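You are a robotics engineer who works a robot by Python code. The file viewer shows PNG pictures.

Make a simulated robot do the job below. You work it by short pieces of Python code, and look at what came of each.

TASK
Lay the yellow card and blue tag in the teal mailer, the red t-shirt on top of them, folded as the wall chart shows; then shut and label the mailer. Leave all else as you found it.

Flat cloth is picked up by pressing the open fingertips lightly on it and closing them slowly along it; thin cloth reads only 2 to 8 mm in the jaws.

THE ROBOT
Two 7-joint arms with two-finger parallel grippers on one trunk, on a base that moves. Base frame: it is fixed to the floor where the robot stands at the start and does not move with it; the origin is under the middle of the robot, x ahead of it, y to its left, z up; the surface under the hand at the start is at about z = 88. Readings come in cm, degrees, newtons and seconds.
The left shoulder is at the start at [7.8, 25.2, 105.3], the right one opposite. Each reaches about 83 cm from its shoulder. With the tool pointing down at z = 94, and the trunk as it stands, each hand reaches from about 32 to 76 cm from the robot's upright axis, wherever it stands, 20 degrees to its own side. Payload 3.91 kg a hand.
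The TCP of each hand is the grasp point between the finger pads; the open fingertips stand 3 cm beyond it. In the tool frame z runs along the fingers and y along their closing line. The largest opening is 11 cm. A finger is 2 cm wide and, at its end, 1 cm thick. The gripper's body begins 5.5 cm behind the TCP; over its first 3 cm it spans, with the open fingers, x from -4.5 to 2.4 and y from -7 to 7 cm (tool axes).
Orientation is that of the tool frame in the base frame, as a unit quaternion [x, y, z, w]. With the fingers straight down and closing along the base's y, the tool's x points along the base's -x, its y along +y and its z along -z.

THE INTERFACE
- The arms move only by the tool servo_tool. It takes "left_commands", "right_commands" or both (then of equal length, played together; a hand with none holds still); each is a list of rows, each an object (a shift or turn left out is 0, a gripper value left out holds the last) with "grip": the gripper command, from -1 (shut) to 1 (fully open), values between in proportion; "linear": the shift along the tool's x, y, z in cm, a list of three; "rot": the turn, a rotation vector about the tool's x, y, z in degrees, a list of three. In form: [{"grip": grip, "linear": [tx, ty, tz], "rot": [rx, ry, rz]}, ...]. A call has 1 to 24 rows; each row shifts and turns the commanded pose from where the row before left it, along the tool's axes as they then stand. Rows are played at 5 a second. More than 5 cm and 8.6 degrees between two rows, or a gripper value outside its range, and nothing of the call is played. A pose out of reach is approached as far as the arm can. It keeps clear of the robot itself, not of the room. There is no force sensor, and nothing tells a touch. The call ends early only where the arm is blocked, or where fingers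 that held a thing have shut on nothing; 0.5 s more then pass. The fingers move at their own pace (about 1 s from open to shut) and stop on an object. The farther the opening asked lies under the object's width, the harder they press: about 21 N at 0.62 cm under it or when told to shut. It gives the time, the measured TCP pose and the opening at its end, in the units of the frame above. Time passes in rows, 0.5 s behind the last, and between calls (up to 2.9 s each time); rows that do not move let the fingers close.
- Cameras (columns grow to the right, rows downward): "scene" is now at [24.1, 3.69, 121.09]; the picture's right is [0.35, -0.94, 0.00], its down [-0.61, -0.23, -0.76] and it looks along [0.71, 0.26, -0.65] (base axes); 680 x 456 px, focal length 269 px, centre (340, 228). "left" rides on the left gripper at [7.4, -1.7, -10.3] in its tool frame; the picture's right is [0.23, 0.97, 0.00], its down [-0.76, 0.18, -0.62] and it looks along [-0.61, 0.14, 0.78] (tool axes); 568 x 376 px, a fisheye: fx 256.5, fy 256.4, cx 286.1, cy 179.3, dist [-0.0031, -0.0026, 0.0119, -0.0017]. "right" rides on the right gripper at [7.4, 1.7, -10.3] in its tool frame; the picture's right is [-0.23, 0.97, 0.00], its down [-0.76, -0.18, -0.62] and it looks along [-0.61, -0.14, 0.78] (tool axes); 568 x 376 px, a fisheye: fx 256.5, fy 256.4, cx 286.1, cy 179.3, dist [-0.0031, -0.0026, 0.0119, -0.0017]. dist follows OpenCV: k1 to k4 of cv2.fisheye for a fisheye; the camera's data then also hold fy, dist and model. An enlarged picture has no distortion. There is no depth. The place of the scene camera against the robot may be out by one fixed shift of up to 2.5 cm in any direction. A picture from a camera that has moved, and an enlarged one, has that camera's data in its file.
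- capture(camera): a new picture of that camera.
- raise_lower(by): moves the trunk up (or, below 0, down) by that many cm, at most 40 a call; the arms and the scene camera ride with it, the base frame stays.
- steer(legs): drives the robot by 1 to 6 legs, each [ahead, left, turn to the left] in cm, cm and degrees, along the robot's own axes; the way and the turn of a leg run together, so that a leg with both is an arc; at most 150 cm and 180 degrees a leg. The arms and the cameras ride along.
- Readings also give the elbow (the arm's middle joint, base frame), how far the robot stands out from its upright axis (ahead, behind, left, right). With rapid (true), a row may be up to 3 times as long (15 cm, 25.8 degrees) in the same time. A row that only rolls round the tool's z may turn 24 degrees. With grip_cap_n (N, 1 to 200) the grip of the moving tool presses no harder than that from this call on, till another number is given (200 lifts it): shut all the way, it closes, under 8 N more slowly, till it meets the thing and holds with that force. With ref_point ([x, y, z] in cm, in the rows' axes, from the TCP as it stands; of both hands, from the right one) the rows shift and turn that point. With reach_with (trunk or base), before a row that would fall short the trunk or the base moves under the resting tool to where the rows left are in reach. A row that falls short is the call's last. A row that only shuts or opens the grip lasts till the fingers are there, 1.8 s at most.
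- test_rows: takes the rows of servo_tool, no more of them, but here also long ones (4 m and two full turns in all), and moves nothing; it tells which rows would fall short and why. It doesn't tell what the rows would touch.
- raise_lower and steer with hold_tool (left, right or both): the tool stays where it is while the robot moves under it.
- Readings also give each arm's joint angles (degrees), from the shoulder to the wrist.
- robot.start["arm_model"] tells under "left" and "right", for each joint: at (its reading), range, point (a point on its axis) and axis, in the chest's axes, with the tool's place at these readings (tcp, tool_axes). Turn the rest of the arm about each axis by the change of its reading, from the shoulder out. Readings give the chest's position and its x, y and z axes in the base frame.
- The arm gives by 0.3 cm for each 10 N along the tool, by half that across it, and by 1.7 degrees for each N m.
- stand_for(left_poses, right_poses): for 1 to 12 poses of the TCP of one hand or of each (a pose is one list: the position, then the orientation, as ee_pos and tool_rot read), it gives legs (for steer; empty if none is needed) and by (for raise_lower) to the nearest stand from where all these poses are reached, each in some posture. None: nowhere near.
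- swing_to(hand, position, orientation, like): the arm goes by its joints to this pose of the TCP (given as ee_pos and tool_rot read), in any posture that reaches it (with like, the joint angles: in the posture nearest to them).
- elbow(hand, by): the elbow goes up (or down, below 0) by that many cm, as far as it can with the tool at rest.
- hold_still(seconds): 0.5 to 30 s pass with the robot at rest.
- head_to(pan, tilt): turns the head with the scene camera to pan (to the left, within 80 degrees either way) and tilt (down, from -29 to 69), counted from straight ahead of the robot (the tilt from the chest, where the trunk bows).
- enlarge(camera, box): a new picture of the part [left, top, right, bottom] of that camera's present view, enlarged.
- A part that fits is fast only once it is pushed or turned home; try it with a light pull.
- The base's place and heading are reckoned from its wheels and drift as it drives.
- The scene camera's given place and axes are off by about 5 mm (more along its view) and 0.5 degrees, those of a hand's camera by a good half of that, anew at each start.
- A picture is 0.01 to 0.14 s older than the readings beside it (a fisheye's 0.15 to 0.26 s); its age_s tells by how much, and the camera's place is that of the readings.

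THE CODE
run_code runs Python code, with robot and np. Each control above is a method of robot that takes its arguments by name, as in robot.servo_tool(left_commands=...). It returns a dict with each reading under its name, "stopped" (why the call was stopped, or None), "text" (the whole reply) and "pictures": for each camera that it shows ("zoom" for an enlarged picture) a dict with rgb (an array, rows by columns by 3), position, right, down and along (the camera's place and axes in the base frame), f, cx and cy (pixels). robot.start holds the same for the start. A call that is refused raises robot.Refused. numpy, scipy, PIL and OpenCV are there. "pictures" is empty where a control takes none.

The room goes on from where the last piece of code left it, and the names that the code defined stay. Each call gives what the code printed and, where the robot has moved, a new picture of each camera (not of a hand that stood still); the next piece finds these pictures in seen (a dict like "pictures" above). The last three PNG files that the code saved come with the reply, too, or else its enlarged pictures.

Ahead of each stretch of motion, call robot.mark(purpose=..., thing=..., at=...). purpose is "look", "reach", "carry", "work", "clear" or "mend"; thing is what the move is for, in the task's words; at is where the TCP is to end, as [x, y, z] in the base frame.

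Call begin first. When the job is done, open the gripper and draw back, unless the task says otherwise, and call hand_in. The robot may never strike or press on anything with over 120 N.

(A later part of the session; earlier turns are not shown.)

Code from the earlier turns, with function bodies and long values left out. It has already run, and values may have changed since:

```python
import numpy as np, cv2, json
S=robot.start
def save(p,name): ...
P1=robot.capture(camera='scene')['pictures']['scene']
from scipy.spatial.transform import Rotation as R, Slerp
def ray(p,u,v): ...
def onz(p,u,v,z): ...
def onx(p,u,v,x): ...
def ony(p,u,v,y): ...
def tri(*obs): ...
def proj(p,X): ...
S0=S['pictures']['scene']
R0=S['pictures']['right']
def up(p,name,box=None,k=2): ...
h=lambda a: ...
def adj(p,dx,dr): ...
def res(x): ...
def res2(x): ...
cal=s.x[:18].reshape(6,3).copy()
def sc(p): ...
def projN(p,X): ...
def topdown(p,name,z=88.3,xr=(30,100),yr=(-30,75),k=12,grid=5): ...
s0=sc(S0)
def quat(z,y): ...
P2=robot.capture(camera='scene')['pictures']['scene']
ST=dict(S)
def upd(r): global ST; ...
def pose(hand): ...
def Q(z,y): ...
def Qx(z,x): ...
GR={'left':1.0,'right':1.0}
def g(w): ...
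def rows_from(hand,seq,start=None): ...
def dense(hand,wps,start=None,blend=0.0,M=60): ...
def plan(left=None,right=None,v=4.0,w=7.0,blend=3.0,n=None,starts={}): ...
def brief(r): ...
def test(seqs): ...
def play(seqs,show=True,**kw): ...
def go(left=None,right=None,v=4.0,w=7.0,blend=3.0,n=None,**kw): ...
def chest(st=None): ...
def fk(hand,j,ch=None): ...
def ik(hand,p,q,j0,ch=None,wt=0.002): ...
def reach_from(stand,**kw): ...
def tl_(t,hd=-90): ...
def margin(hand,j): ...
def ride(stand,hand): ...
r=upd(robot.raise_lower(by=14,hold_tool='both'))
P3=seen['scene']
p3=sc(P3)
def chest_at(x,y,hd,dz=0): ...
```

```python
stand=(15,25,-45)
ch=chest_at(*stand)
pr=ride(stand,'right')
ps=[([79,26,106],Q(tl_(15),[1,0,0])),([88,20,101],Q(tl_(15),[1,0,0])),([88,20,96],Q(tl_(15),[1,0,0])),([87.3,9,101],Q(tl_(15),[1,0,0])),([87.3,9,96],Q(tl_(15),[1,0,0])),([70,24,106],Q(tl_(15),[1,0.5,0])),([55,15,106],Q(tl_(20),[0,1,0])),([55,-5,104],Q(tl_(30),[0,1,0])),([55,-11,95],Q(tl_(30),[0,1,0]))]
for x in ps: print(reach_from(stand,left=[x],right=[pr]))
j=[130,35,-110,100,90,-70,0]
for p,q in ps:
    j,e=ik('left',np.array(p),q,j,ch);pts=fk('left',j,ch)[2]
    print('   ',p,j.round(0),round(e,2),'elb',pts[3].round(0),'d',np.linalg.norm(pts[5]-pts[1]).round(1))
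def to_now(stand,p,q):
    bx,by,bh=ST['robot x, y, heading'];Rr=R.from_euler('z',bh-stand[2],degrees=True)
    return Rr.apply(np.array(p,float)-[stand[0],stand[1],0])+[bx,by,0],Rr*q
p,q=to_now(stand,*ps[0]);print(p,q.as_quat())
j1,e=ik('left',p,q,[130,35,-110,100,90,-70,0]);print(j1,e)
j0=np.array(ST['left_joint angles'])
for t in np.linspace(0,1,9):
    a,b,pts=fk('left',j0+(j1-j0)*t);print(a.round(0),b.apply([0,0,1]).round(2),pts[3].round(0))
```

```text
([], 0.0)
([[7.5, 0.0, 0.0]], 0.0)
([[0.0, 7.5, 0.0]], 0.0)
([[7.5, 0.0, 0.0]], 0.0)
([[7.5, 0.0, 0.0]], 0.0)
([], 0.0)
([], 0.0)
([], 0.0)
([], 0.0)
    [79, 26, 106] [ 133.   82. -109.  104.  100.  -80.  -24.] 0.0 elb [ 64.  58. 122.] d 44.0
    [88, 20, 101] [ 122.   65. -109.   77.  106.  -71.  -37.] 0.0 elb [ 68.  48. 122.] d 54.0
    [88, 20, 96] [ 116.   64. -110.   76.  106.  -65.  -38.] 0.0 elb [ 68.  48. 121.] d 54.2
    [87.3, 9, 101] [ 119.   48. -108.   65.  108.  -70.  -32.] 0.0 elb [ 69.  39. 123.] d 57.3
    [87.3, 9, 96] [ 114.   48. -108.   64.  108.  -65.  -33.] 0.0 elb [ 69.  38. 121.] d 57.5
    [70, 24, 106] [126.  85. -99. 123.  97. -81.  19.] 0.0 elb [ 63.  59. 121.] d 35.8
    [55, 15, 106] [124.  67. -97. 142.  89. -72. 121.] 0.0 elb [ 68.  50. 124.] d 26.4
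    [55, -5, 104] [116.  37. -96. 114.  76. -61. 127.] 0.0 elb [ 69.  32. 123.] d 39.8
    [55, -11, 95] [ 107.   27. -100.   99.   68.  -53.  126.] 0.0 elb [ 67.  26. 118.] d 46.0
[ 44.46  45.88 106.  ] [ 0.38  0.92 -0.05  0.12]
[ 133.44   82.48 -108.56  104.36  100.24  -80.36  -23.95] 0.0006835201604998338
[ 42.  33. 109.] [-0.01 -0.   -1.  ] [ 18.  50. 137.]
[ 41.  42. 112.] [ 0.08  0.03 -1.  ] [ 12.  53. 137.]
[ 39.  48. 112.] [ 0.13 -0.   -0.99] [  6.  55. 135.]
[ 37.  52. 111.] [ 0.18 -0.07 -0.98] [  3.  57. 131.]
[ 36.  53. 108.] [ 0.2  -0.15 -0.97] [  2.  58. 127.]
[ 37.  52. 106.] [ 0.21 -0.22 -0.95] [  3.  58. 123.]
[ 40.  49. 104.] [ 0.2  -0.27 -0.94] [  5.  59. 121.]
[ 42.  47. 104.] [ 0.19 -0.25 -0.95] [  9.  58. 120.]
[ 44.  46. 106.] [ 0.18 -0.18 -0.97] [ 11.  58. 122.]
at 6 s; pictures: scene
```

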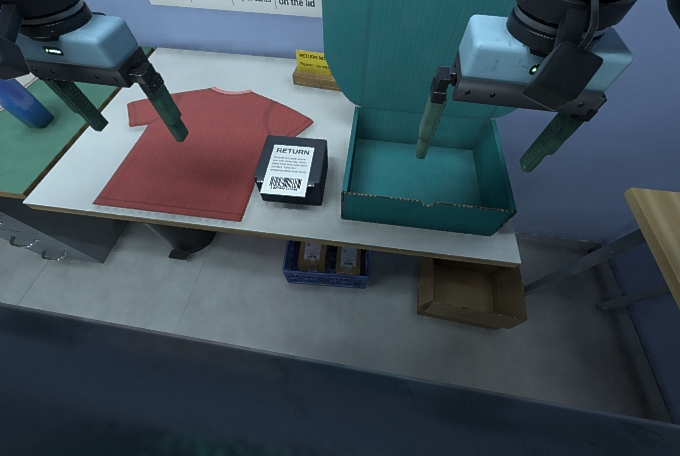

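```python
stand=(12,22,-55)
ch=chest_at(*stand)
print(ride(stand,'right')[0])
ps=[([79,29,107],Q(tl_(15),[-1,0.5,0])),([88,20,103],Q(tl_(15),[-1,0,0])),([88,20,96],Q(tl_(15),[-1,0,0])),([87.3,9,103],Q(tl_(15),[-1,0,0])),([87.3,9,96],Q(tl_(15),[-1,0,0])),([82,26,107],Q(tl_(15),[-1,0.5,0])),([66,27,108],Q(tl_(10,-45),[0,1,0])),([56,12,108],Q(tl_(20,0),[1,1,0])),([57,-5,105],Q(tl_(30,0),[1,0,0])),([58,-11,95],Q(tl_(30,0),[1,0,0]))]
j=[130,70,-110,100,100,-70,150]
for p,q in ps:
    j,e=ik('left',np.array(p),q,j,ch);pts=fk('left',j,ch)[2]
    print('   ',p,j.round(0),round(e,2),'elb',pts[3].round(0),'wr',pts[5].round(0),'d',np.linalg.norm(pts[5]-pts[1]).round(1))
p,q=to_now(stand,*ps[0]);print(p,q.as_quat())
j1,e=ik('left',p,q,[130,70,-110,100,100,-70,150]);print(j1,e)
j0=np.array(ST['left_joint angles'])
for t in np.linspace(0,1,9):
    a,b,pts=fk('left',j0+(j1-j0)*t);print(a.round(0),b.apply([0,0,1]).round(2),pts[3].round(0))
test({'left':[(*to_now(stand,*ps[k]),None) for k in (0,1,2,3,4)]})
```

```text
[ 27.46 -18.72 112.27]
    [79, 29, 107] [132. 105. -97. 104.  97. -93. 119.] 0.0 elb [ 59.  56. 117.] wr [ 79.  34. 125.] d 44.1
    [88, 20, 103] [ 123.   84. -103.   79.  101.  -80.  139.] 0.0 elb [ 66.  46. 121.] wr [ 88.  25. 121.] d 53.3
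    [88, 20, 96] [ 116.   83. -107.   78.  104.  -68.  136.] 0.0 elb [ 66.  46. 120.] wr [ 88.  25. 114.] d 53.6
    [87.3, 9, 103] [ 122.   69. -105.   72.  104.  -75.  146.] 0.0 elb [ 68.  38. 122.] wr [ 87.  14. 121.] d 55.3
    [87.3, 9, 96] [ 114.   68. -107.   71.  105.  -66.  144.] 0.0 elb [ 68.  38. 120.] wr [ 87.  14. 114.] d 55.6
    [82, 26, 107] [123.  98. -92.  97.  98. -89. 118.] 0.0 elb [ 62.  53. 119.] wr [ 82.  31. 125.] d 47.1
    [66, 27, 108] [125. 110. -86. 136.  93. -98.  81.] 0.0 elb [ 57.  58. 118.] wr [ 64.  29. 127.] d 29.4
    [56, 12, 108] [ 124.   66.  -91.  144.   88. -106.   87.] 0.0 elb [ 68.  36. 124.] wr [ 49.  12. 126.] d 25.8
    [57, -5, 105] [ 122.   36. -101.  115.   75. -102.   41.] 0.0 elb [ 66.  20. 125.] wr [ 47.  -5. 121.] d 39.6
    [58, -11, 95] [ 111.   27. -107.   98.   65.  -92.   39.] 0.0 elb [ 63.  15. 120.] wr [ 48. -11. 111.] d 46.4
[ 32.65  58.85 107.  ] [-0.85  0.5  -0.13 -0.01]
[132.   105.43 -97.12 104.16  96.64 -93.2  119.28] 0.0006145783346511829
[ 42.  33. 109.] [-0.01 -0.   -1.  ] [ 18.  50. 137.]
[ 41.  42. 113.] [ 0.07  0.09 -0.99] [ 12.  52. 138.]
[ 39.  49. 116.] [ 0.12  0.13 -0.98] [  6.  53. 138.]
[ 35.  54. 117.] [ 0.16  0.13 -0.98] [  1.  55. 135.]
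[ 32.  58. 115.] [ 0.18  0.09 -0.98] [ -2.  56. 132.]
[ 30.  60. 113.] [ 0.2   0.02 -0.98] [ -4.  57. 128.]
[ 30.  61. 110.] [ 0.21 -0.05 -0.98] [ -4.  57. 123.]
[ 31.  60. 108.] [ 0.22 -0.11 -0.97] [ -3.  58. 120.]
[ 33.  59. 107.] [ 0.21 -0.15 -0.97] [ -1.  58. 117.]
TEST 5 rows: every row is in reach
at 6 s; pictures: scene
```

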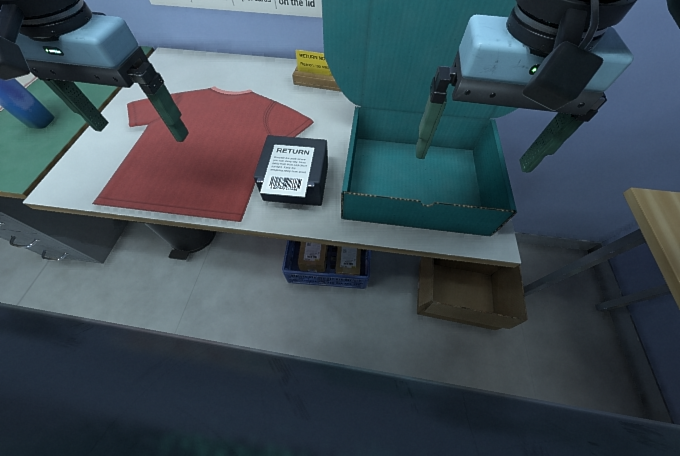

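```python
stand=(10,14,-45)
ch=chest_at(*stand)
pr=ride(stand,'right');print(pr[0])
ps=[([79,29,107],Q(tl_(15),[-1,0.5,0])),([88,20,103],Q(tl_(15),[-1,0,0])),([88,20,96],Q(tl_(15),[-1,0,0])),([87.3,9,103],Q(tl_(20),[-1,0,0])),([87.3,9,96],Q(tl_(20),[-1,0,0])),([82,26,107],Q(tl_(15),[-1,0.5,0])),([65,26,107],Q(tl_(5,-45),[0,1,0])),([54,10,106],Q(tl_(5,0),[1,1,0])),([54,-5,103],Q(tl_(20,0),[1,0,0])),([55,-12,95.5],Q(tl_(25,0),[1,0,0]))]
j=[130,70,-110,100,100,-70,150]
for p,q in ps:
    j,e=ik('left',np.array(p),q,j,ch);pts=fk('left',j,ch)[2]
    print('   ',p,j.round(0),round(e,2),'elb',pts[3].round(0),'wr',pts[5].round(0),'d',np.linalg.norm(pts[5]-pts[1]).round(1))
p,q=to_now(stand,*ps[0]);print(p,q.as_quat())
j1,e=ik('left',p,q,[140,70,-120,100,100,-70,150]);print(j1,e)
j0=np.array(ST['left_joint angles'])
for t in np.linspace(0,1,9):
    a,b,pts=fk('left',j0+(j1-j0)*t);print(a.round(0),b.apply([0,0,1]).round(2),pts[3].round(0))
test({'left':[(*to_now(stand,*ps[k]),None) for k in (0,1,2,3,4)]})
print(reach_from(stand,left=[ps[-1]],right=[pr]))
```

```text
[ 32.29 -23.41 112.27]
    [79, 29, 107] [ 134.   95. -103.   93.   99.  -91.  108.] 0.0 elb [ 55.  52. 119.] wr [ 79.  34. 125.] d 48.6
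    [88, 20, 103] [ 122.   72. -106.   66.  107.  -79.  126.] 0.0 elb [ 62.  41. 122.] wr [ 88.  25. 121.] d 57.1
    [88, 20, 96] [ 114.   71. -108.   65.  110.  -70.  124.] 0.0 elb [ 62.  41. 120.] wr [ 88.  25. 114.] d 57.3
    [87.3, 9, 103] [ 119.   61. -105.   63.  112.  -73.  133.] 0.0 elb [ 64.  35. 122.] wr [ 87.  15. 121.] d 57.7
    [87.3, 9, 96] [ 112.   60. -106.   62.  113.  -65.  130.] 0.0 elb [ 64.  35. 120.] wr [ 87.  15. 114.] d 58.1
    [82, 26, 107] [124.  88. -95.  85. 101. -89. 107.] 0.0 elb [ 57.  49. 121.] wr [ 82.  31. 125.] d 51.3
    [65, 26, 107] [125. 102. -91. 128.  94. -98.  72.] 0.0 elb [ 52.  55. 119.] wr [ 64.  27. 126.] d 33.3
    [54, 10, 106] [122.  68. -92. 138.  95. -95.  70.] 0.0 elb [ 63.  39. 123.] wr [ 52.  10. 125.] d 28.7
    [54, -5, 103] [ 120.   37. -100.  120.   80.  -94.   37.] 0.0 elb [ 63.  21. 125.] wr [ 47.  -5. 121.] d 37.3
    [55, -12, 95.5] [ 113.   24. -106.  104.   69.  -90.   37.] 0.0 elb [ 61.  14. 121.] wr [ 47. -12. 113.] d 44.1
[ 38.14  59.33 107.  ] [-0.81  0.58 -0.13 -0.02]
[ 144.29   95.35 -112.04   92.67   98.5   -92.27  108.12] 0.0007941529559260587
[ 42.  33. 109.] [-0.01 -0.   -1.  ] [ 18.  50. 137.]
[ 42.  43. 113.] [ 0.08  0.07 -0.99] [ 12.  52. 138.]
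[ 39.  51. 115.] [ 0.14  0.08 -0.99] [  6.  54. 136.]
[ 35.  57. 115.] [ 0.18  0.05 -0.98] [  1.  56. 133.]
[ 33.  60. 113.] [ 0.21 -0.02 -0.98] [ -1.  57. 129.]
[ 33.  61. 110.] [ 0.22 -0.1  -0.97] [ -2.  58. 124.]
[ 34.  61. 108.] [ 0.22 -0.17 -0.96] [ -0.  58. 121.]
[ 36.  60. 106.] [ 0.2  -0.2  -0.96] [  2.  59. 119.]
[ 38.  59. 107.] [ 0.18 -0.18 -0.97] [  5.  59. 119.]
TEST 5 rows: every row is in reach
([], 0.0)
at 6 s; pictures: scene
```

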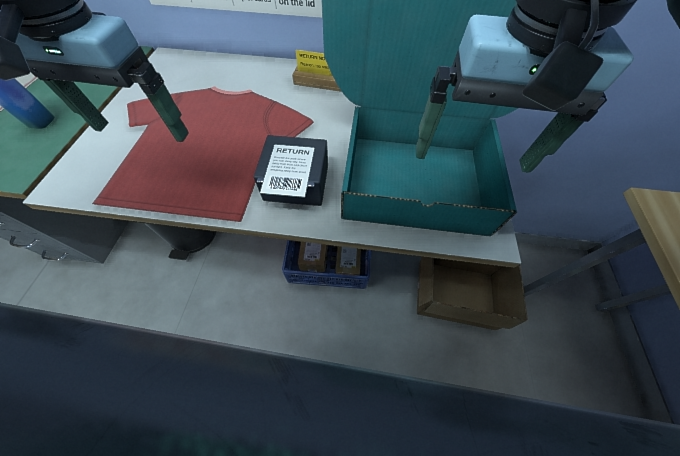

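```python
def drive(x,y,hd,**kw):
    bx,by,bh=ST['robot x, y, heading'];th=hd-bh
    D=R.from_euler('z',-bh-th/2,degrees=True).apply([x-bx,y-by,0])
    k=np.radians(th/2)/np.sin(np.radians(th/2)) if abs(th)>1e-6 else 1
    r=upd(robot.steer(legs=[[float(D[0]*k),float(D[1]*k),float(th)]],**kw));brief(r);return r
robot.mark(purpose='reach',thing='yellow card',at=[79,29,107])
r=upd(robot.swing_to(hand='left',position=[float(a) for a in p],orientation=[float(a) for a in q.as_quat()],like=[float(a) for a in j1]));brief(r)
if not r['stopped']:
    r=drive(10,14,-45)
    r=upd(robot.head_to(pan=35,tilt=38))
```

```text
t 12.0 stopped None
  left [38.12, 59.36, 107.03] [0.806, -0.577, 0.131, 0.022] w 11.0 elb [4.69, 58.63, 119.01] j [135.7, 95.2, -103.6, 92.6, 99.5, -91.7, 107.7]
  right [41.92, -10.79, 112.47] [-0.001, 1.0, 0.003, 0.004] w 11.0 elb [34.09, -39.99, 124.7] j [118.5, 31.4, -79.3, 110.2, -78.1, 101.2, -99.4]
  base [-0.25, 0.07, -0.2] chest [2.66, -0.02, 120.38]
t 14.6 stopped None
  left [79.3, 28.97, 107.01] [-0.524, 0.841, -0.112, -0.071] w 11.0 elb [55.18, 52.08, 119.01] j [135.6, 95.2, -103.6, 92.6, 99.5, -91.6, 107.6]
  right [32.4, -23.33, 112.45] [0.382, 0.924, 0.001, 0.004] w 11.0 elb [6.21, -38.4, 124.69] j [118.5, 31.4, -79.3, 110.2, -78.1, 101.1, -99.4]
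  base [10.26, 14.14, -45.0] chest [12.23, 12.08, 120.4]
at 16 s; pictures: scene, right, left
```

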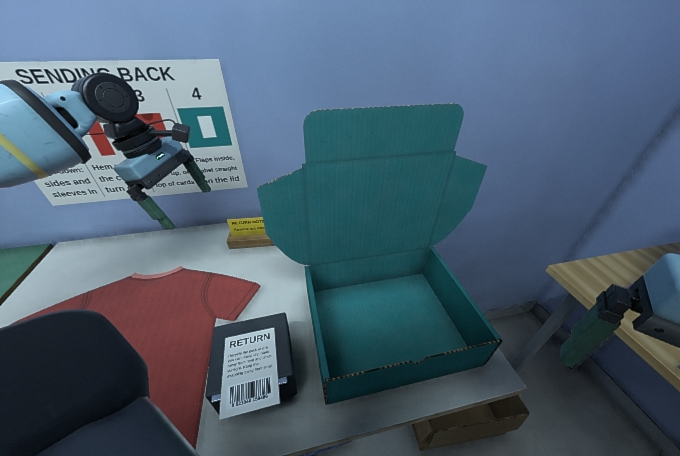

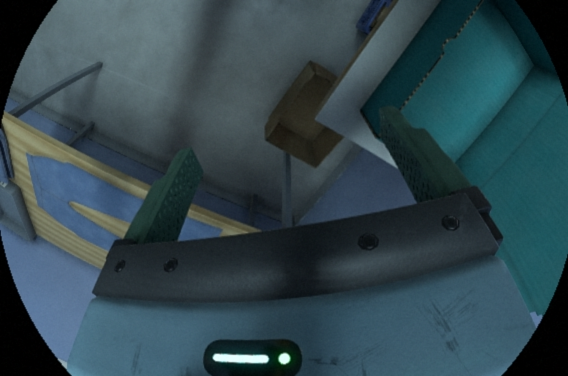

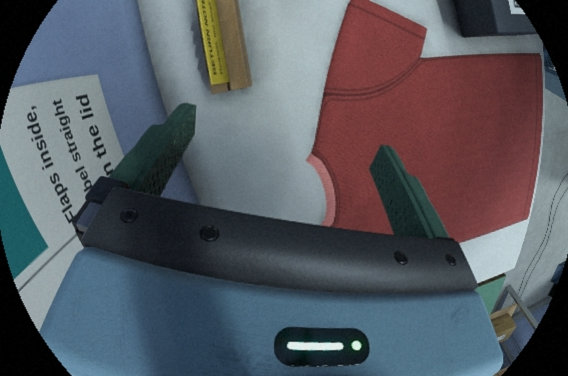

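```python
def camR(p): return np.c_[p['right'],p['down'],p['along']]
rot_cam=camR(S0).T@cal[1]
def sc(p,hd=None):
    hd=ST['robot x, y, heading'][2] if hd is None else hd
    return adj(p,R.from_euler('z',hd,degrees=True).apply(cal[0]),camR(p)@rot_cam)
P4=seen['scene'];L4=seen['left'];p4=sc(P4);p3=sc(P3,0);p2=sc(P2,0);p1=sc(P1,0)
Z=robot.enlarge(camera='left',box=[170,0,290,110])['pictures']['zoom']
Z2=robot.enlarge(camera='scene',box=[210,200,290,260])['pictures']['zoom']
save(Z,'a.png');save(Z2,'b.png');up(P4,'c.png')
print(P4['position'])
```

```text
[ 26.84   6.38 137.09]
at 16 s; pictures: a.png, b.png, c.png
```

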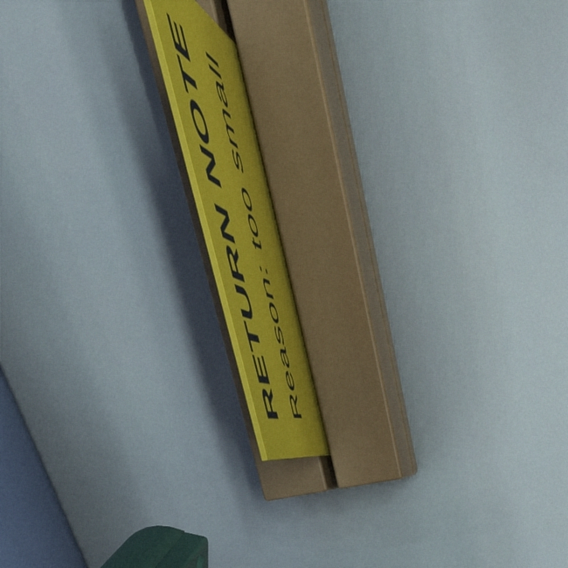

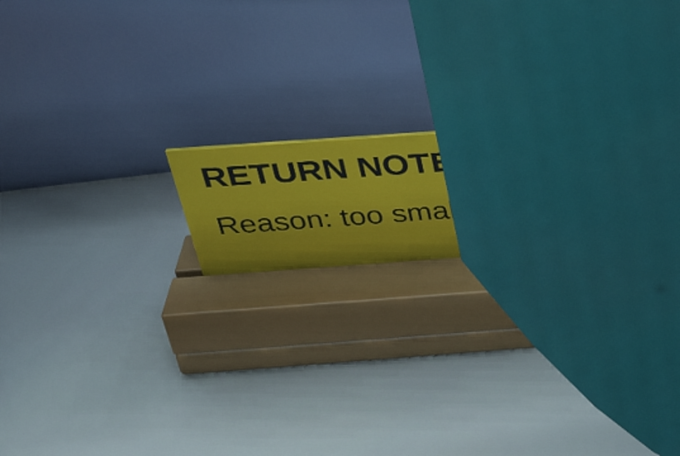

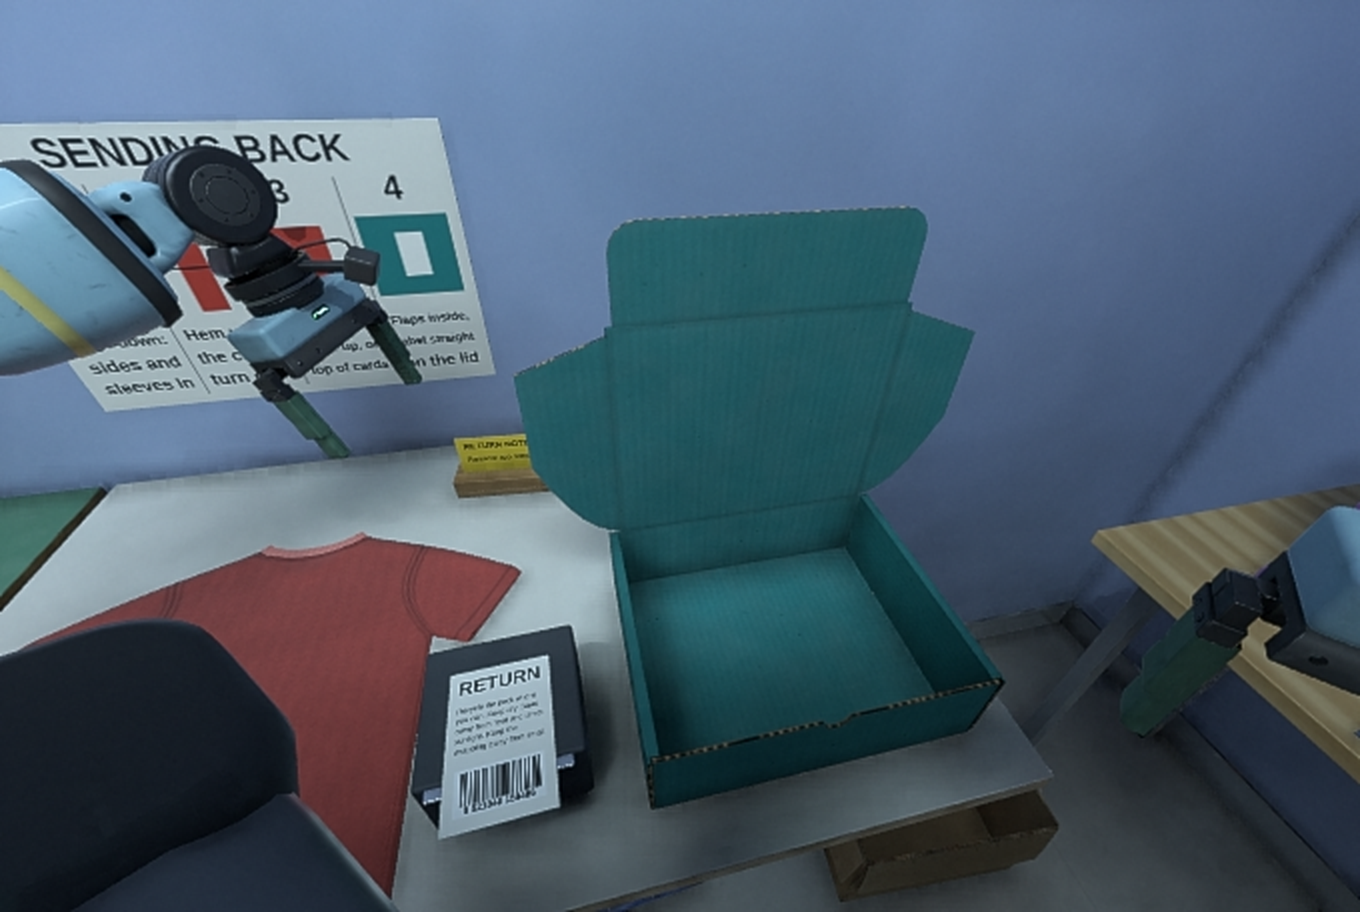

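```python
z2=sc(Z2)
print('card TL',tri((Z,263,460),(z2,166,150)), tri((Z,263,460),(s0,*h((699,263)))))
print('card BL',tri((Z,328,456),(z2,203,276)))
print('rack FL top',tri((Z,400,478),(z2,164,316)),'bottom',tri((Z,417,473),(z2,181,373)))
print('top edge',onz(Z,262,460,95.0),onz(Z,150,0,95.0),'BR',onz(Z,233,40,91.1),onz(Z,328,456,91.1))
print('lid TL',tri((s0,*h((915,38))),(p1,338,204),(p4,*h((606,327)))))
print('wing L',tri((s0,*h((780,98))),(p1,289,225),(p4,*h((514,377)))))
print('box FLt',tri((s0,*h((778,570))),(p4,*h((648,759)))),'FRt',tri((p2,*h((1241,353))),(p4,*h((1004,682)))))
print('hinge',onz(p4,*h((616,531)),96.5),onz(p4,*h((866,496)),96.5))
for X in (66,67,68,69):print(X,onx(p4,*h((606,327)),X),onx(p4,*h((912,303)),X+0.9),onx(p4,*h((975,332)),X+1),onx(p4,*h((765,212)),X+0.4))
```

```text
card TL (array([85.72, 23.52, 96.59]), [0.02, 0.02]) (array([85.83, 23.51, 96.25]), [0.02, 0.02])
card BL (array([85.66, 23.58, 91.29]), [0.05, 0.05])
rack FL top (array([83.74, 24.62, 91.26]), [0.07, 0.07]) bottom (array([83.68, 24.62, 88.75]), [0.05, 0.05])
top edge [86.3  23.46 95.  ] [85.5  14.16 95.  ] BR [84.97 13.72 91.1 ] [85.69 23.62 91.1 ]
lid TL (array([ 66.67,   4.61, 118.64]), [0.09, 0.12, 0.03])
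wing L (array([ 65.8 ,  12.  , 115.42]), [0.09, 0.12, 0.04])
box FLt (array([44.68,  5.01, 95.54]), [0.06, 0.06]) FRt (array([ 44.96, -23.59,  96.41]), [0.15, 0.15])
hinge [66.71  5.21 96.5 ] [ 67.33 -22.5   96.5 ]
66 [ 66.     4.64 118.97] [ 66.9  -21.11 118.9 ] [ 67.   -28.31 115.7 ] [ 66.4   -7.17 126.64]
67 [ 67.     4.59 118.52] [ 67.9  -21.81 118.46] [ 68.   -29.18 115.19] [ 67.4   -7.52 126.39]
68 [ 68.     4.55 118.08] [ 68.9  -22.5  118.02] [ 69.   -30.05 114.67] [ 68.4   -7.86 126.15]
69 [ 69.     4.51 117.63] [ 69.9  -23.2  117.58] [ 70.   -30.93 114.15] [ 69.4   -8.21 125.9 ]
at 16 s; pictures: none, as the robot has not moved
```

```python
qc=Q([0,0,-1],[-0.997,0.073,0])
robot.mark(purpose='reach',thing='yellow card',at=[85.4,18.6,97])
r=go(left=[([85.4,18.6,102],qc,g(3.5))])
L5=robot.capture(camera='left')['pictures']['left'];up(L5,'a.png')
```

```text
left err [ 0.   -0.05 -0.01] 0.1
t 17.5 stopped None
  left [85.4, 18.55, 101.99] [-0.681, 0.733, -0.001, 0.0] w 3.5 elb [62.77, 39.59, 122.79] j [126.1, 68.6, -111.2, 73.4, 97.3, -85.7, 134.3]
  right [32.42, -23.24, 112.43] [0.382, 0.924, 0.0, 0.004] w 11.0 elb [6.21, -38.4, 124.69] j [118.4, 31.3, -79.4, 110.2, -78.2, 101.1, -99.5]
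  base [10.28, 14.16, -45.0] chest [12.27, 12.16, 120.45]
at 17 s; pictures: scene, left, a.png
```

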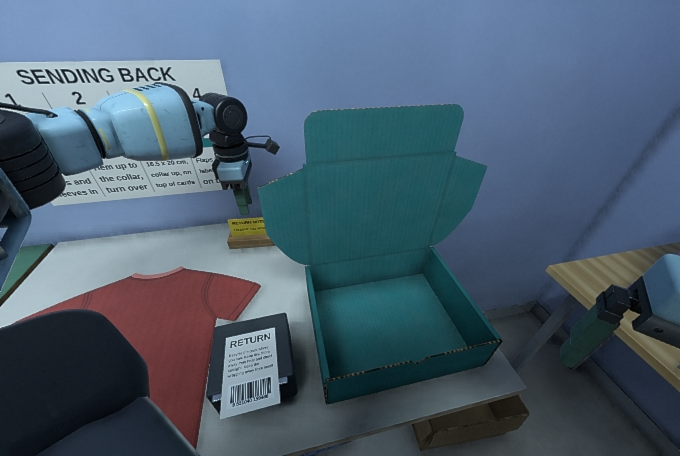

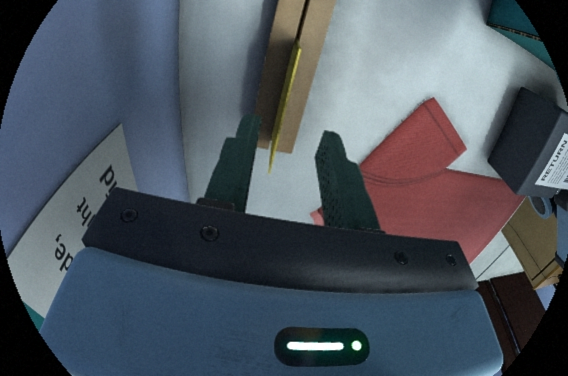

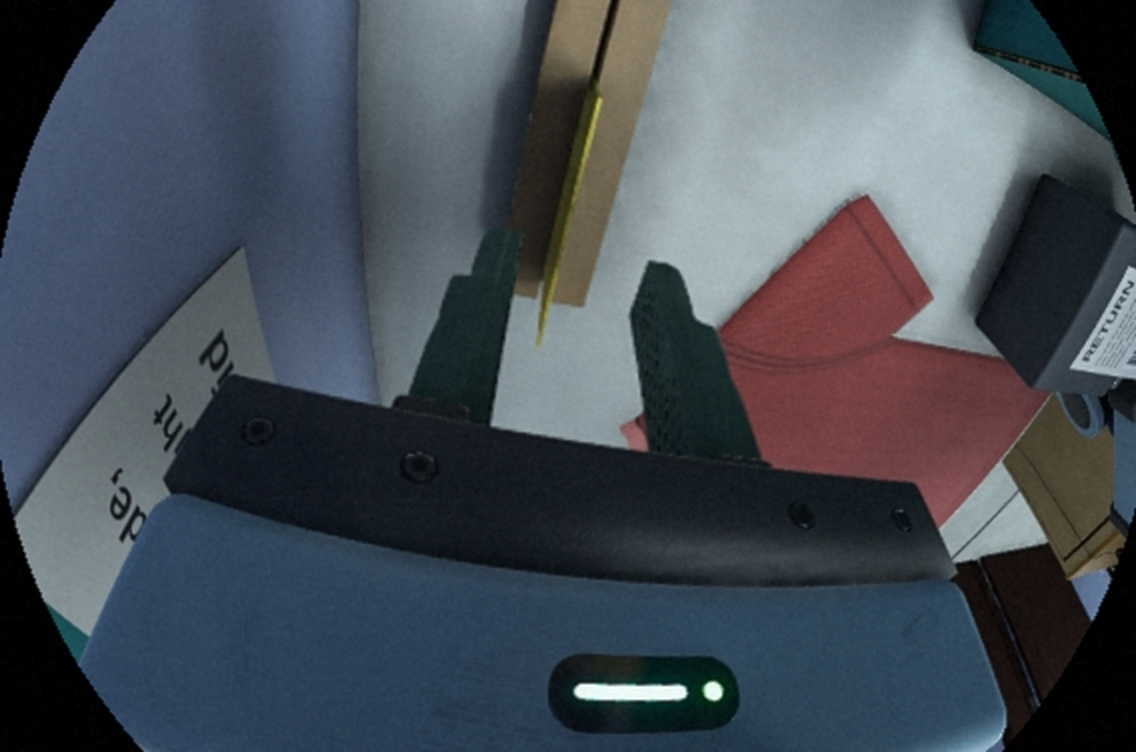

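```python
print(tri((L5,*h((540,347))),(Z,262,460)),onz(L5,*h((540,347)),96.3),onz(L5,*h((599,93)),96.3))
print('slot',onz(L5,*h((614,0)),91.1),onz(L5,*h((596,80)),91.1))
pp,qq=pose('left')
for sy in(-1,1):
    for sx in(-1,1):print(sy,sx,proj(L5,pp+qq.apply([sx*0.9,sy*1.75,3]))*2+0.5)
Z=robot.enlarge(camera='left',box=[220,60,380,220])['pictures']['zoom']
for sy in(-1,1):
    for sx in(-1,1):print(sy,sx,proj(Z,pp+qq.apply([sx*0.9,sy*1.75,3])))
```

```text
(array([86.05, 23.54, 95.91]), [0.08, 0.08]) [86.12 23.28 96.3 ] [85.54 13.38 96.3 ]
slot [85.26 10.19 91.1 ] [85.4  13.61 91.1 ]
-1 -1 [514.71 293.29]
-1 1 [525.1  241.21]
1 -1 [625.17 314.82]
1 1 [642.08 265.64]
-1 -1 [138.53 325.13]
-1 1 [154.23 240.04]
1 -1 [314.16 359.7 ]
1 1 [342.27 279.92]
at 17 s; pictures: 113_zoom.png
```

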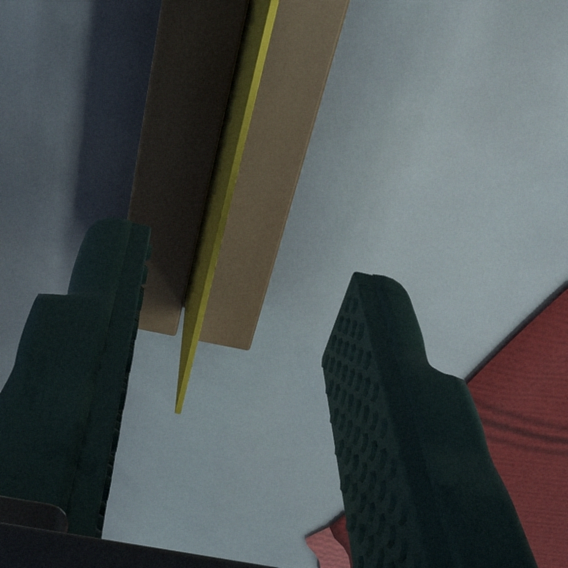

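```python
qc=Q([0,0,-1],[-0.998,0.06,0])
r=go(left=[([85.75,18.5,97],qc,g(2.5))],v=3,show=False)
r=upd(robot.servo_tool(left_commands=[{'grip':-1}],grip_cap_n=12));GR['left']=-1;print(r['left_grip_width'])
robot.mark(purpose='carry',thing='yellow card',at=[51.7,-8.5,96])
r=go(left=[([85.75,18.5,102],qc),([81,26,107],Q([0,0,-1],[-1,0.6,0])),([66,28,107.5],Q([0,0,-1],[0,1,0]))],blend=2)
```

```text
left err [-0.05  0.    0.06] 0.2
0.05
left err [0.04 0.08 0.03] 0.3
t 23.6 stopped None
  left [66.04, 28.08, 107.53] [0.002, 1.0, -0.001, -0.002] w 0.05 elb [52.7, 54.3, 117.3] j [137.2, 101.8, -99.5, 124.2, 95.4, -107.0, 68.5]
  right [32.44, -23.29, 112.43] [0.382, 0.924, 0.001, 0.004] w 11.0 elb [6.3, -38.4, 124.62] j [118.9, 31.3, -79.1, 110.2, -77.9, 101.4, -99.3]
  base [10.28, 14.15, -45.0] chest [12.36, 12.04, 120.21]
at 24 s; pictures: scene, left
```

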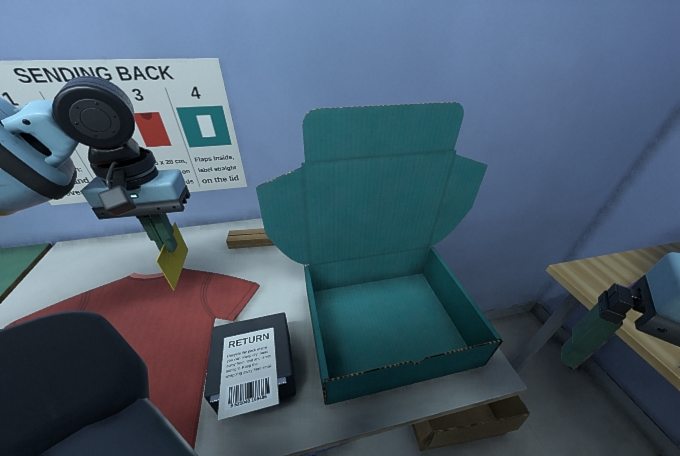

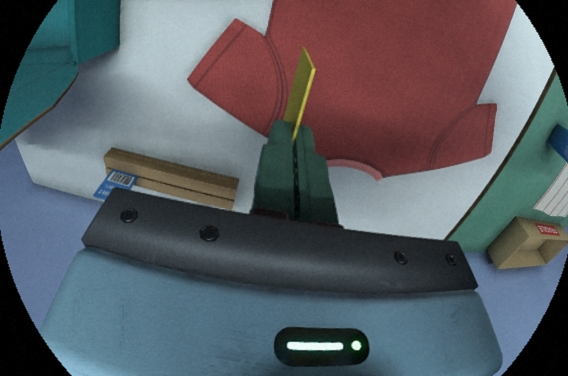

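```python
L6=seen['left']
Zt=robot.enlarge(camera='left',box=[70,130,170,230])['pictures']['zoom'];save(Zt,'a.png')
pp,qq=pose('left')
print('card bottom corners',ony(L6,305,47,pp[1]),ony(L6,315,67,pp[1]))
def sim(hand,seq,j=None,every=2):
    j=np.array(j if j is not None else ST[hand+'_joint angles'],float)
    for i,(p,q,_) in enumerate(seq):
        j,e=ik(hand,p,q,j,wt=0.01);pts=fk(hand,j)[2]
        if i%every==0 or i==len(seq)-1:print(p.round(0),j.round(0),round(e,1),'elb',pts[3].round(0),'wr',pts[5].round(0))
    return j
sq=plan(left=[([54,14,107],Q([0,0,-1],[0.7,0.7,0])),([51,-4,106],Q(tl_(15,0),[1,0.1,0])),([51,-8.5,101],Q(tl_(25,0),[1,0.03,0])),([51.7,-8.5,96.2],None)])
sim('left',sq['left']);test(sq)
```

```text
card bottom corners [ 61.03  28.08 101.6 ] [ 60.96  28.08 107.44]
[ 65.  27. 107.] [ 137.  101. -100.  126.   96. -106.   68.] 0.0 elb [ 53.  54. 118.] wr [ 65.  27. 126.]
[ 62.  23. 107.] [ 137.   95. -101.  132.   99. -103.   66.] 0.0 elb [ 55.  52. 119.] wr [ 62.  23. 126.]
[ 58.  19. 107.] [ 136.   88. -102.  137.  101.  -99.   65.] 0.0 elb [ 58.  49. 121.] wr [ 58.  19. 126.]
[ 55.  14. 107.] [ 135.   77. -102.  140.  103.  -94.   64.] 0.0 elb [ 61.  44. 123.] wr [ 54.  14. 126.]
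[ 53.   9. 107.] [ 133.   64. -102.  137.  100.  -92.   61.] 0.0 elb [ 63.  37. 126.] wr [ 52.   8. 126.]
[ 52.   3. 106.] [ 131.   50. -102.  132.   96.  -91.   56.] 0.0 elb [ 64.  30. 127.] wr [ 49.   3. 125.]
[ 51.  -3. 106.] [ 130.   39. -102.  125.   92.  -91.   48.] 0.0 elb [ 63.  23. 128.] wr [ 47.  -3. 124.]
[ 51.  -8. 102.] [ 126.   27. -108.  118.   81.  -90.   48.] 0.0 elb [ 62.  16. 127.] wr [ 44.  -8. 119.]
[52. -8. 96.] [ 121.   24. -112.  115.   73.  -88.   49.] 0.0 elb [ 61.  14. 124.] wr [ 44.  -8. 113.]
TEST 17 rows: every row is in reach
at 24 s; pictures: scene, a.png
```

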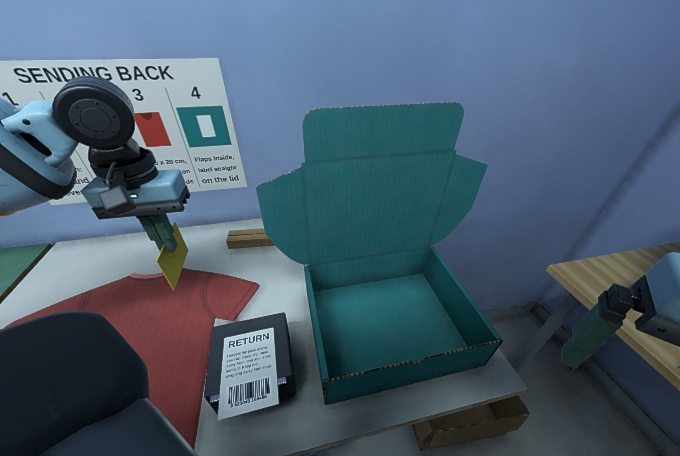

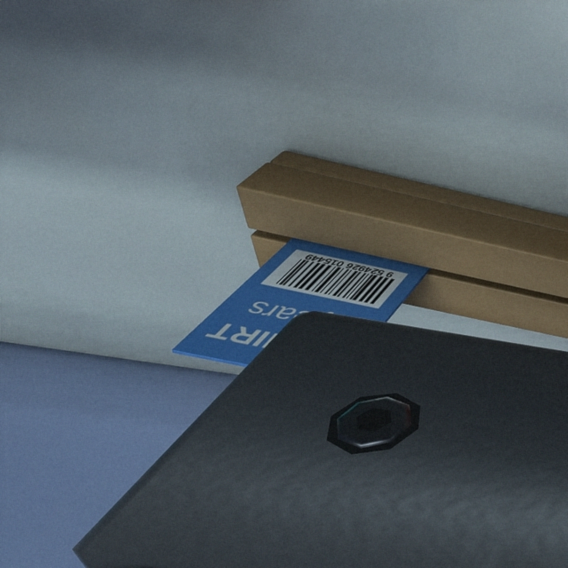

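```python
p6=sc(seen['scene'])
for uv in[(174,291),(157,258),(171,224),(188,251)]:print(ony(p6,*uv,28.08))
print(tri((p6,174,291),(L6,305,47)),tri((p6,157,258),(L6,315,67)))
a=onz(Zt,290,239,91.1);b=onz(Zt,428,268,91.1);print('tag',a,b,onx(Zt,173,351,a[0]),onx(Zt,173,351,84.8))
print('rack end',onz(Zt,237,187,91.1))
```

```text
[61.76 28.08 99.22]
[ 62.1   28.08 106.65]
[ 70.03  28.08 107.34]
[71.53 28.08 99.57]
(array([61.43, 28.12, 99.46]), [0.21, 0.21]) (array([ 61.14,  27.83, 107.35]), [0.31, 0.31])
tag [83.49  4.66 91.1 ] [83.81  9.55 91.1 ] [83.49  4.77 97.3 ] [84.8   3.62 96.2 ]
rack end [81.39  3.4  91.1 ]
at 24 s; pictures: none, as the robot has not moved
```

```python
robot.mark(purpose='carry',thing='yellow card',at=[51.7,-8.5,96.2])
r=upd(robot.elbow(hand='left',by=15));brief(r)
sq=plan(left=[([54,14,107],Q([0,0,-1],[0.7,0.7,0])),([51,-3,106],Q(tl_(15,0),[1,0.1,0]))])
sim('left',sq['left'])
```

```text
t 26.6 stopped None
  left [66.07, 28.09, 107.48] [0.0, 1.0, -0.002, -0.002] w 0.05 elb [49.8, 53.79, 131.81] j [52.7, 115.5, -35.3, 124.1, 108.1, -78.3, 62.8]
  right [32.43, -23.29, 112.38] [0.382, 0.924, 0.0, 0.004] w 11.0 elb [6.21, -38.39, 124.8] j [118.7, 31.4, -79.7, 110.2, -78.0, 100.9, -99.5]
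  base [10.28, 14.15, -45.0] chest [12.28, 12.1, 120.39]
[ 65.  27. 107.] [ 52. 114. -34. 126. 108. -79.  62.] 0.0 elb [ 50.  54. 131.] wr [ 65.  27. 126.]
[ 62.  23. 107.] [ 48. 107. -23. 132. 105. -84.  62.] 0.0 elb [ 53.  52. 129.] wr [ 62.  23. 126.]
[ 58.  19. 107.] [ 23. 106.   3. 137. 106. -82.  61.] 0.0 elb [ 56.  49. 129.] wr [ 58.  19. 126.]
[ 55.  14. 107.] [  5. 119.  19. 140. 110. -71.  57.] 0.0 elb [ 57.  44. 135.] wr [ 54.  14. 126.]
[ 53.   9. 107.] [ -7. 132.  30. 137. 110. -63.  53.] 0.0 elb [ 57.  36. 139.] wr [ 52.   9. 126.]
[ 52.   4. 106.] [-15. 144.  38. 133. 109. -60.  49.] 0.0 elb [ 57.  28. 141.] wr [ 49.   3. 125.]
[ 51.  -2. 106.] [-30. 147.  55. 126. 100. -72.  46.] 0.0 elb [ 59.  23. 137.] wr [ 47.  -2. 125.]
[ 51.  -3. 106.] [-36. 147.  61. 125.  97. -77.  45.] 0.0 elb [ 60.  22. 135.] wr [ 46.  -3. 124.]
at 27 s; pictures: scene
```

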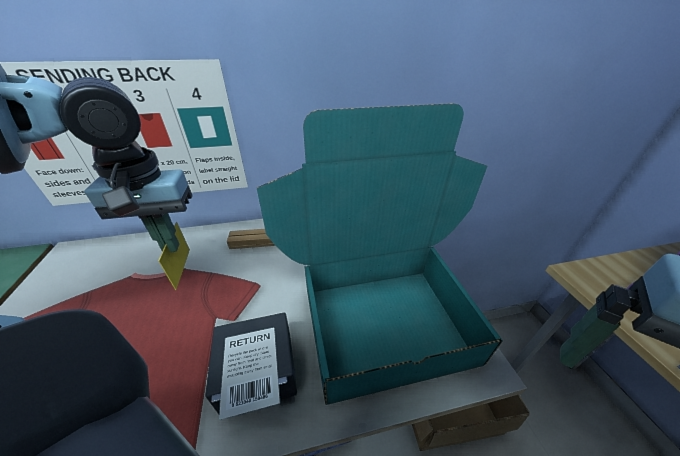

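```python
sq=plan(left=[([54,14,107],Q([0,0,-1],[0.7,0.7,0])),([51,-4,106],Q(tl_(15,0),[1,0.1,0])),([51,-8.5,101],Q(tl_(25,0),[1,0.03,0])),([51.7,-8.5,96.2],None)])
sim('left',sq['left']);test(sq)
sq=plan(left=[([55,14,107],Q([0,0,-1],[0.7,0.7,0])),([53,-3,106],Q(tl_(15,0),[1,0.1,0])),([53,-6,101],Q(tl_(25,0),[1,0.03,0])),([54,-6,96.2],None)])
sim('left',sq['left']);test(sq)
```

```text
[ 65.  27. 107.] [ 52. 114. -34. 126. 108. -79.  62.] 0.0 elb [ 50.  54. 131.] wr [ 65.  27. 126.]
[ 62.  23. 107.] [ 48. 107. -23. 132. 105. -84.  62.] 0.0 elb [ 53.  52. 129.] wr [ 62.  23. 126.]
[ 58.  19. 107.] [ 23. 106.   4. 137. 106. -82.  61.] 0.0 elb [ 56.  49. 129.] wr [ 58.  19. 126.]
[ 55.  14. 107.] [  4. 119.  20. 140. 110. -70.  57.] 0.0 elb [ 57.  44. 135.] wr [ 54.  14. 126.]
[ 53.   9. 107.] [ -8. 133.  31. 137. 110. -63.  53.] 0.0 elb [ 57.  36. 140.] wr [ 52.   9. 126.]
[ 52.   3. 106.] [-16. 145.  39. 131. 109. -60.  49.] 0.0 elb [ 57.  28. 141.] wr [ 49.   3. 125.]
[ 51.  -3. 106.] [-33. 147.  58. 125.  99. -74.  47.] 0.0 elb [ 60.  23. 136.] wr [ 47.  -3. 124.]
[ 51.  -8. 102.] [-66. 147.  85. 121.  74. -98.  44.] 1.5 elb [ 63.  19. 122.] wr [ 45.  -6. 119.]
[52. -8. 96.] [-66. 147.  75. 120.  68. -88.  45.] 2.5 elb [ 63.  19. 121.] wr [ 46.  -6. 114.]
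TEST 17 rows: every row is in reach
[ 65.  27. 107.] [ 52. 114. -34. 126. 108. -79.  62.] 0.0 elb [ 50.  54. 131.] wr [ 65.  27. 126.]
[ 62.  23. 107.] [ 48. 107. -23. 132. 105. -84.  62.] 0.0 elb [ 53.  52. 128.] wr [ 62.  23. 126.]
[ 59.  19. 107.] [ 23. 106.   3. 136. 106. -83.  60.] 0.0 elb [ 56.  49. 129.] wr [ 59.  19. 126.]
[ 56.  15. 107.] [  5. 118.  19. 138. 110. -71.  55.] 0.0 elb [ 57.  44. 135.] wr [ 56.  15. 126.]
[ 54.   9. 107.] [ -7. 131.  29. 136. 110. -64.  51.] 0.0 elb [ 58.  37. 139.] wr [ 53.   9. 126.]
[ 54.   4. 106.] [-15. 142.  37. 131. 108. -61.  46.] 0.0 elb [ 57.  29. 141.] wr [ 51.   4. 125.]
[ 53.  -1. 106.] [-27. 147.  49. 125. 102. -68.  42.] 0.0 elb [ 59.  24. 138.] wr [ 49.  -2. 124.]
[ 53.  -5. 102.] [-56. 147.  73. 121.  79. -91.  45.] 0.1 elb [ 63.  19. 126.] wr [ 46.  -5. 119.]
[54. -6. 96.] [-66. 147.  74. 119.  68. -92.  44.] 0.3 elb [ 63.  19. 121.] wr [ 46.  -6. 114.]
TEST 17 rows: every row is in reach
at 27 s; pictures: scene
```

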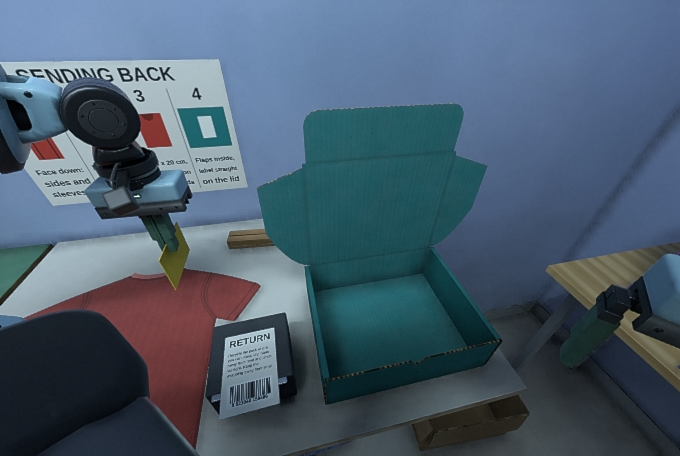

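```python
r=go(left=[([54,14,107],Q([0,0,-1],[0.7,0.7,0])),([52,5,107],Q(tl_(6,0),[1,0.5,0]))])
```

```text
left err [-0.11  0.05 -0.1 ] 0.5
t 29.4 stopped None
  left [51.89, 5.05, 106.9] [0.526, 0.849, 0.03, 0.042] w 0.05 elb [64.49, 29.99, 115.11] j [94.4, 51.2, -59.5, 133.9, 90.7, -113.5, 60.7]
  right [32.44, -23.27, 112.45] [0.382, 0.924, 0.001, 0.005] w 11.0 elb [6.19, -38.4, 124.88] j [118.8, 31.4, -79.7, 110.2, -78.0, 100.9, -99.5]
  base [10.28, 14.16, -45.0] chest [12.28, 12.12, 120.41]
at 29 s; pictures: scene, left
```

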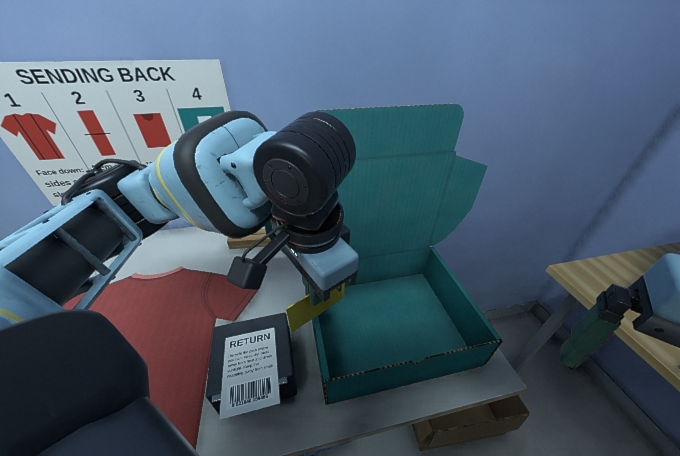

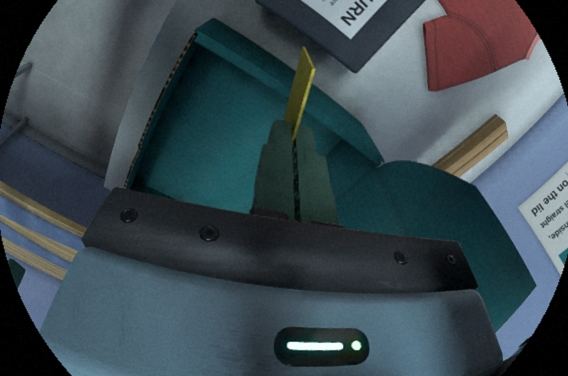

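```python
r=upd(robot.elbow(hand='left',by=20));brief(r)
sq=plan(left=[([51,-4,106],Q(tl_(15,0),[1,0.1,0])),([51,-8,101],Q(tl_(25,0),[1,0.03,0])),([51.7,-8,96.3],None)])
sim('left',sq['left'],every=1)
if r['left_elbow'][2]>130:
    r=go(left=[([51,-4,105.5],Q(tl_(17,0),[1,0.1,0]))])
```

```text
t 31.9 stopped None
  left [51.89, 5.06, 106.89] [0.528, 0.848, 0.03, 0.044] w 0.05 elb [60.7, 32.2, 135.4] j [155.8, 48.1, -128.6, 134.2, 104.9, -72.8, 55.2]
  right [32.45, -23.28, 112.46] [0.382, 0.924, 0.001, 0.005] w 11.0 elb [6.19, -38.4, 124.8] j [119.1, 31.4, -79.7, 110.2, -77.8, 100.9, -99.4]
  base [10.28, 14.15, -45.0] chest [12.35, 12.09, 120.3]
[ 52.   4. 107.] [ 154.   45. -128.  133.  104.  -72.   54.] 0.0 elb [ 61.  30. 136.] wr [ 49.   3. 126.]
[ 51.   1. 106.] [ 152.   39. -126.  129.  103.  -72.   50.] 0.0 elb [ 60.  27. 137.] wr [ 48.   1. 125.]
[ 51.  -2. 106.] [ 150.   33. -125.  125.  101.  -72.   47.] 0.0 elb [ 59.  23. 137.] wr [ 47.  -2. 125.]
[ 51.  -5. 105.] [ 147.   26. -125.  122.   98.  -71.   46.] 0.0 elb [ 59.  19. 137.] wr [ 45.  -5. 123.]
[ 51.  -7. 102.] [ 144.   19. -127.  119.   91.  -71.   49.] 0.0 elb [ 57.  15. 136.] wr [ 44.  -7. 119.]
[51. -8. 98.] [ 139.   16. -130.  117.   86.  -70.   52.] 0.0 elb [ 57.  13. 134.] wr [ 43.  -8. 115.]
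[52. -8. 96.] [ 137.   15. -131.  116.   83.  -68.   54.] 0.0 elb [ 57.  12. 133.] wr [ 44.  -8. 114.]
left err [ 0.02 -0.02 -0.02] 0.3
t 33.4 stopped None
  left [51.02, -4.02, 105.48] [0.66, 0.736, 0.1, 0.109] w 0.05 elb [60.08, 20.61, 134.93] j [143.1, 30.5, -119.1, 123.2, 95.6, -77.5, 46.8]
  right [32.44, -23.26, 112.44] [0.382, 0.924, 0.0, 0.004] w 11.0 elb [6.19, -38.38, 124.9] j [118.9, 31.4, -79.8, 110.2, -77.9, 100.8, -99.5]
  base [10.28, 14.16, -45.0] chest [12.3, 12.11, 120.37]
at 33 s; pictures: scene, left
```

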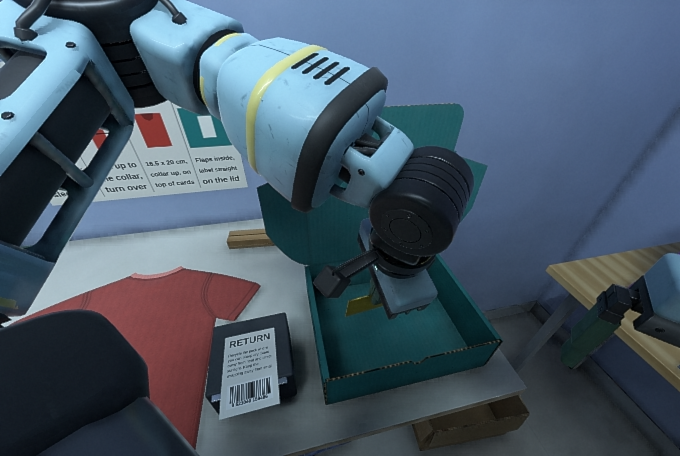

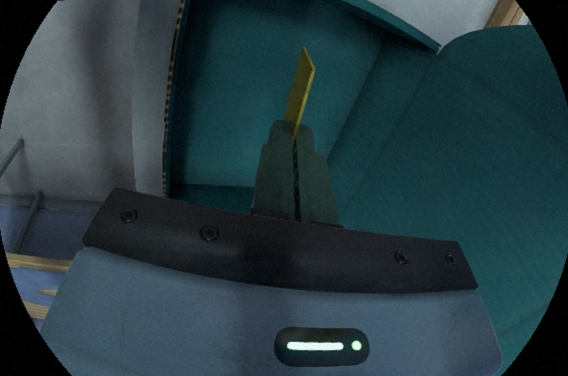

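```python
qd=Q(tl_(25,0),[1,0.03,0])
r=go(left=[([51,-8,101],qd),([52,-8,96.0],None)],v=3,show=False)
print(r['left_elbow'])
robot.mark(purpose='clear',thing='yellow card',at=[51,-4,105])
r=go(left=[(None,None,g(3.0))],n=2,show=False)
r=go(left=[([50.6,-8,100],None,g(3.5)),([51,-4,105.5],Q(tl_(17,0),[1,0.1,0]))],v=3)
```

```text
left err [ 0.02 -0.02  0.02] 0.1
[59.0, 12.9, 130.21]
left err [ 0.02 -0.02 -0.01] 0.0
left err [-0.03  0.01  0.02] 0.4
t 37.3 stopped None
  left [50.97, -3.99, 105.52] [0.664, 0.732, 0.1, 0.111] w 3.45 elb [60.2, 20.72, 134.8] j [142.7, 30.7, -118.8, 123.5, 94.9, -77.7, 46.6]
  right [32.41, -23.3, 112.43] [0.382, 0.924, 0.001, 0.004] w 11.0 elb [6.1, -38.29, 125.1] j [119.0, 31.5, -80.3, 110.2, -77.8, 100.4, -99.7]
  base [10.28, 14.15, -45.0] chest [12.26, 12.11, 120.46]
at 37 s; pictures: scene, left
```

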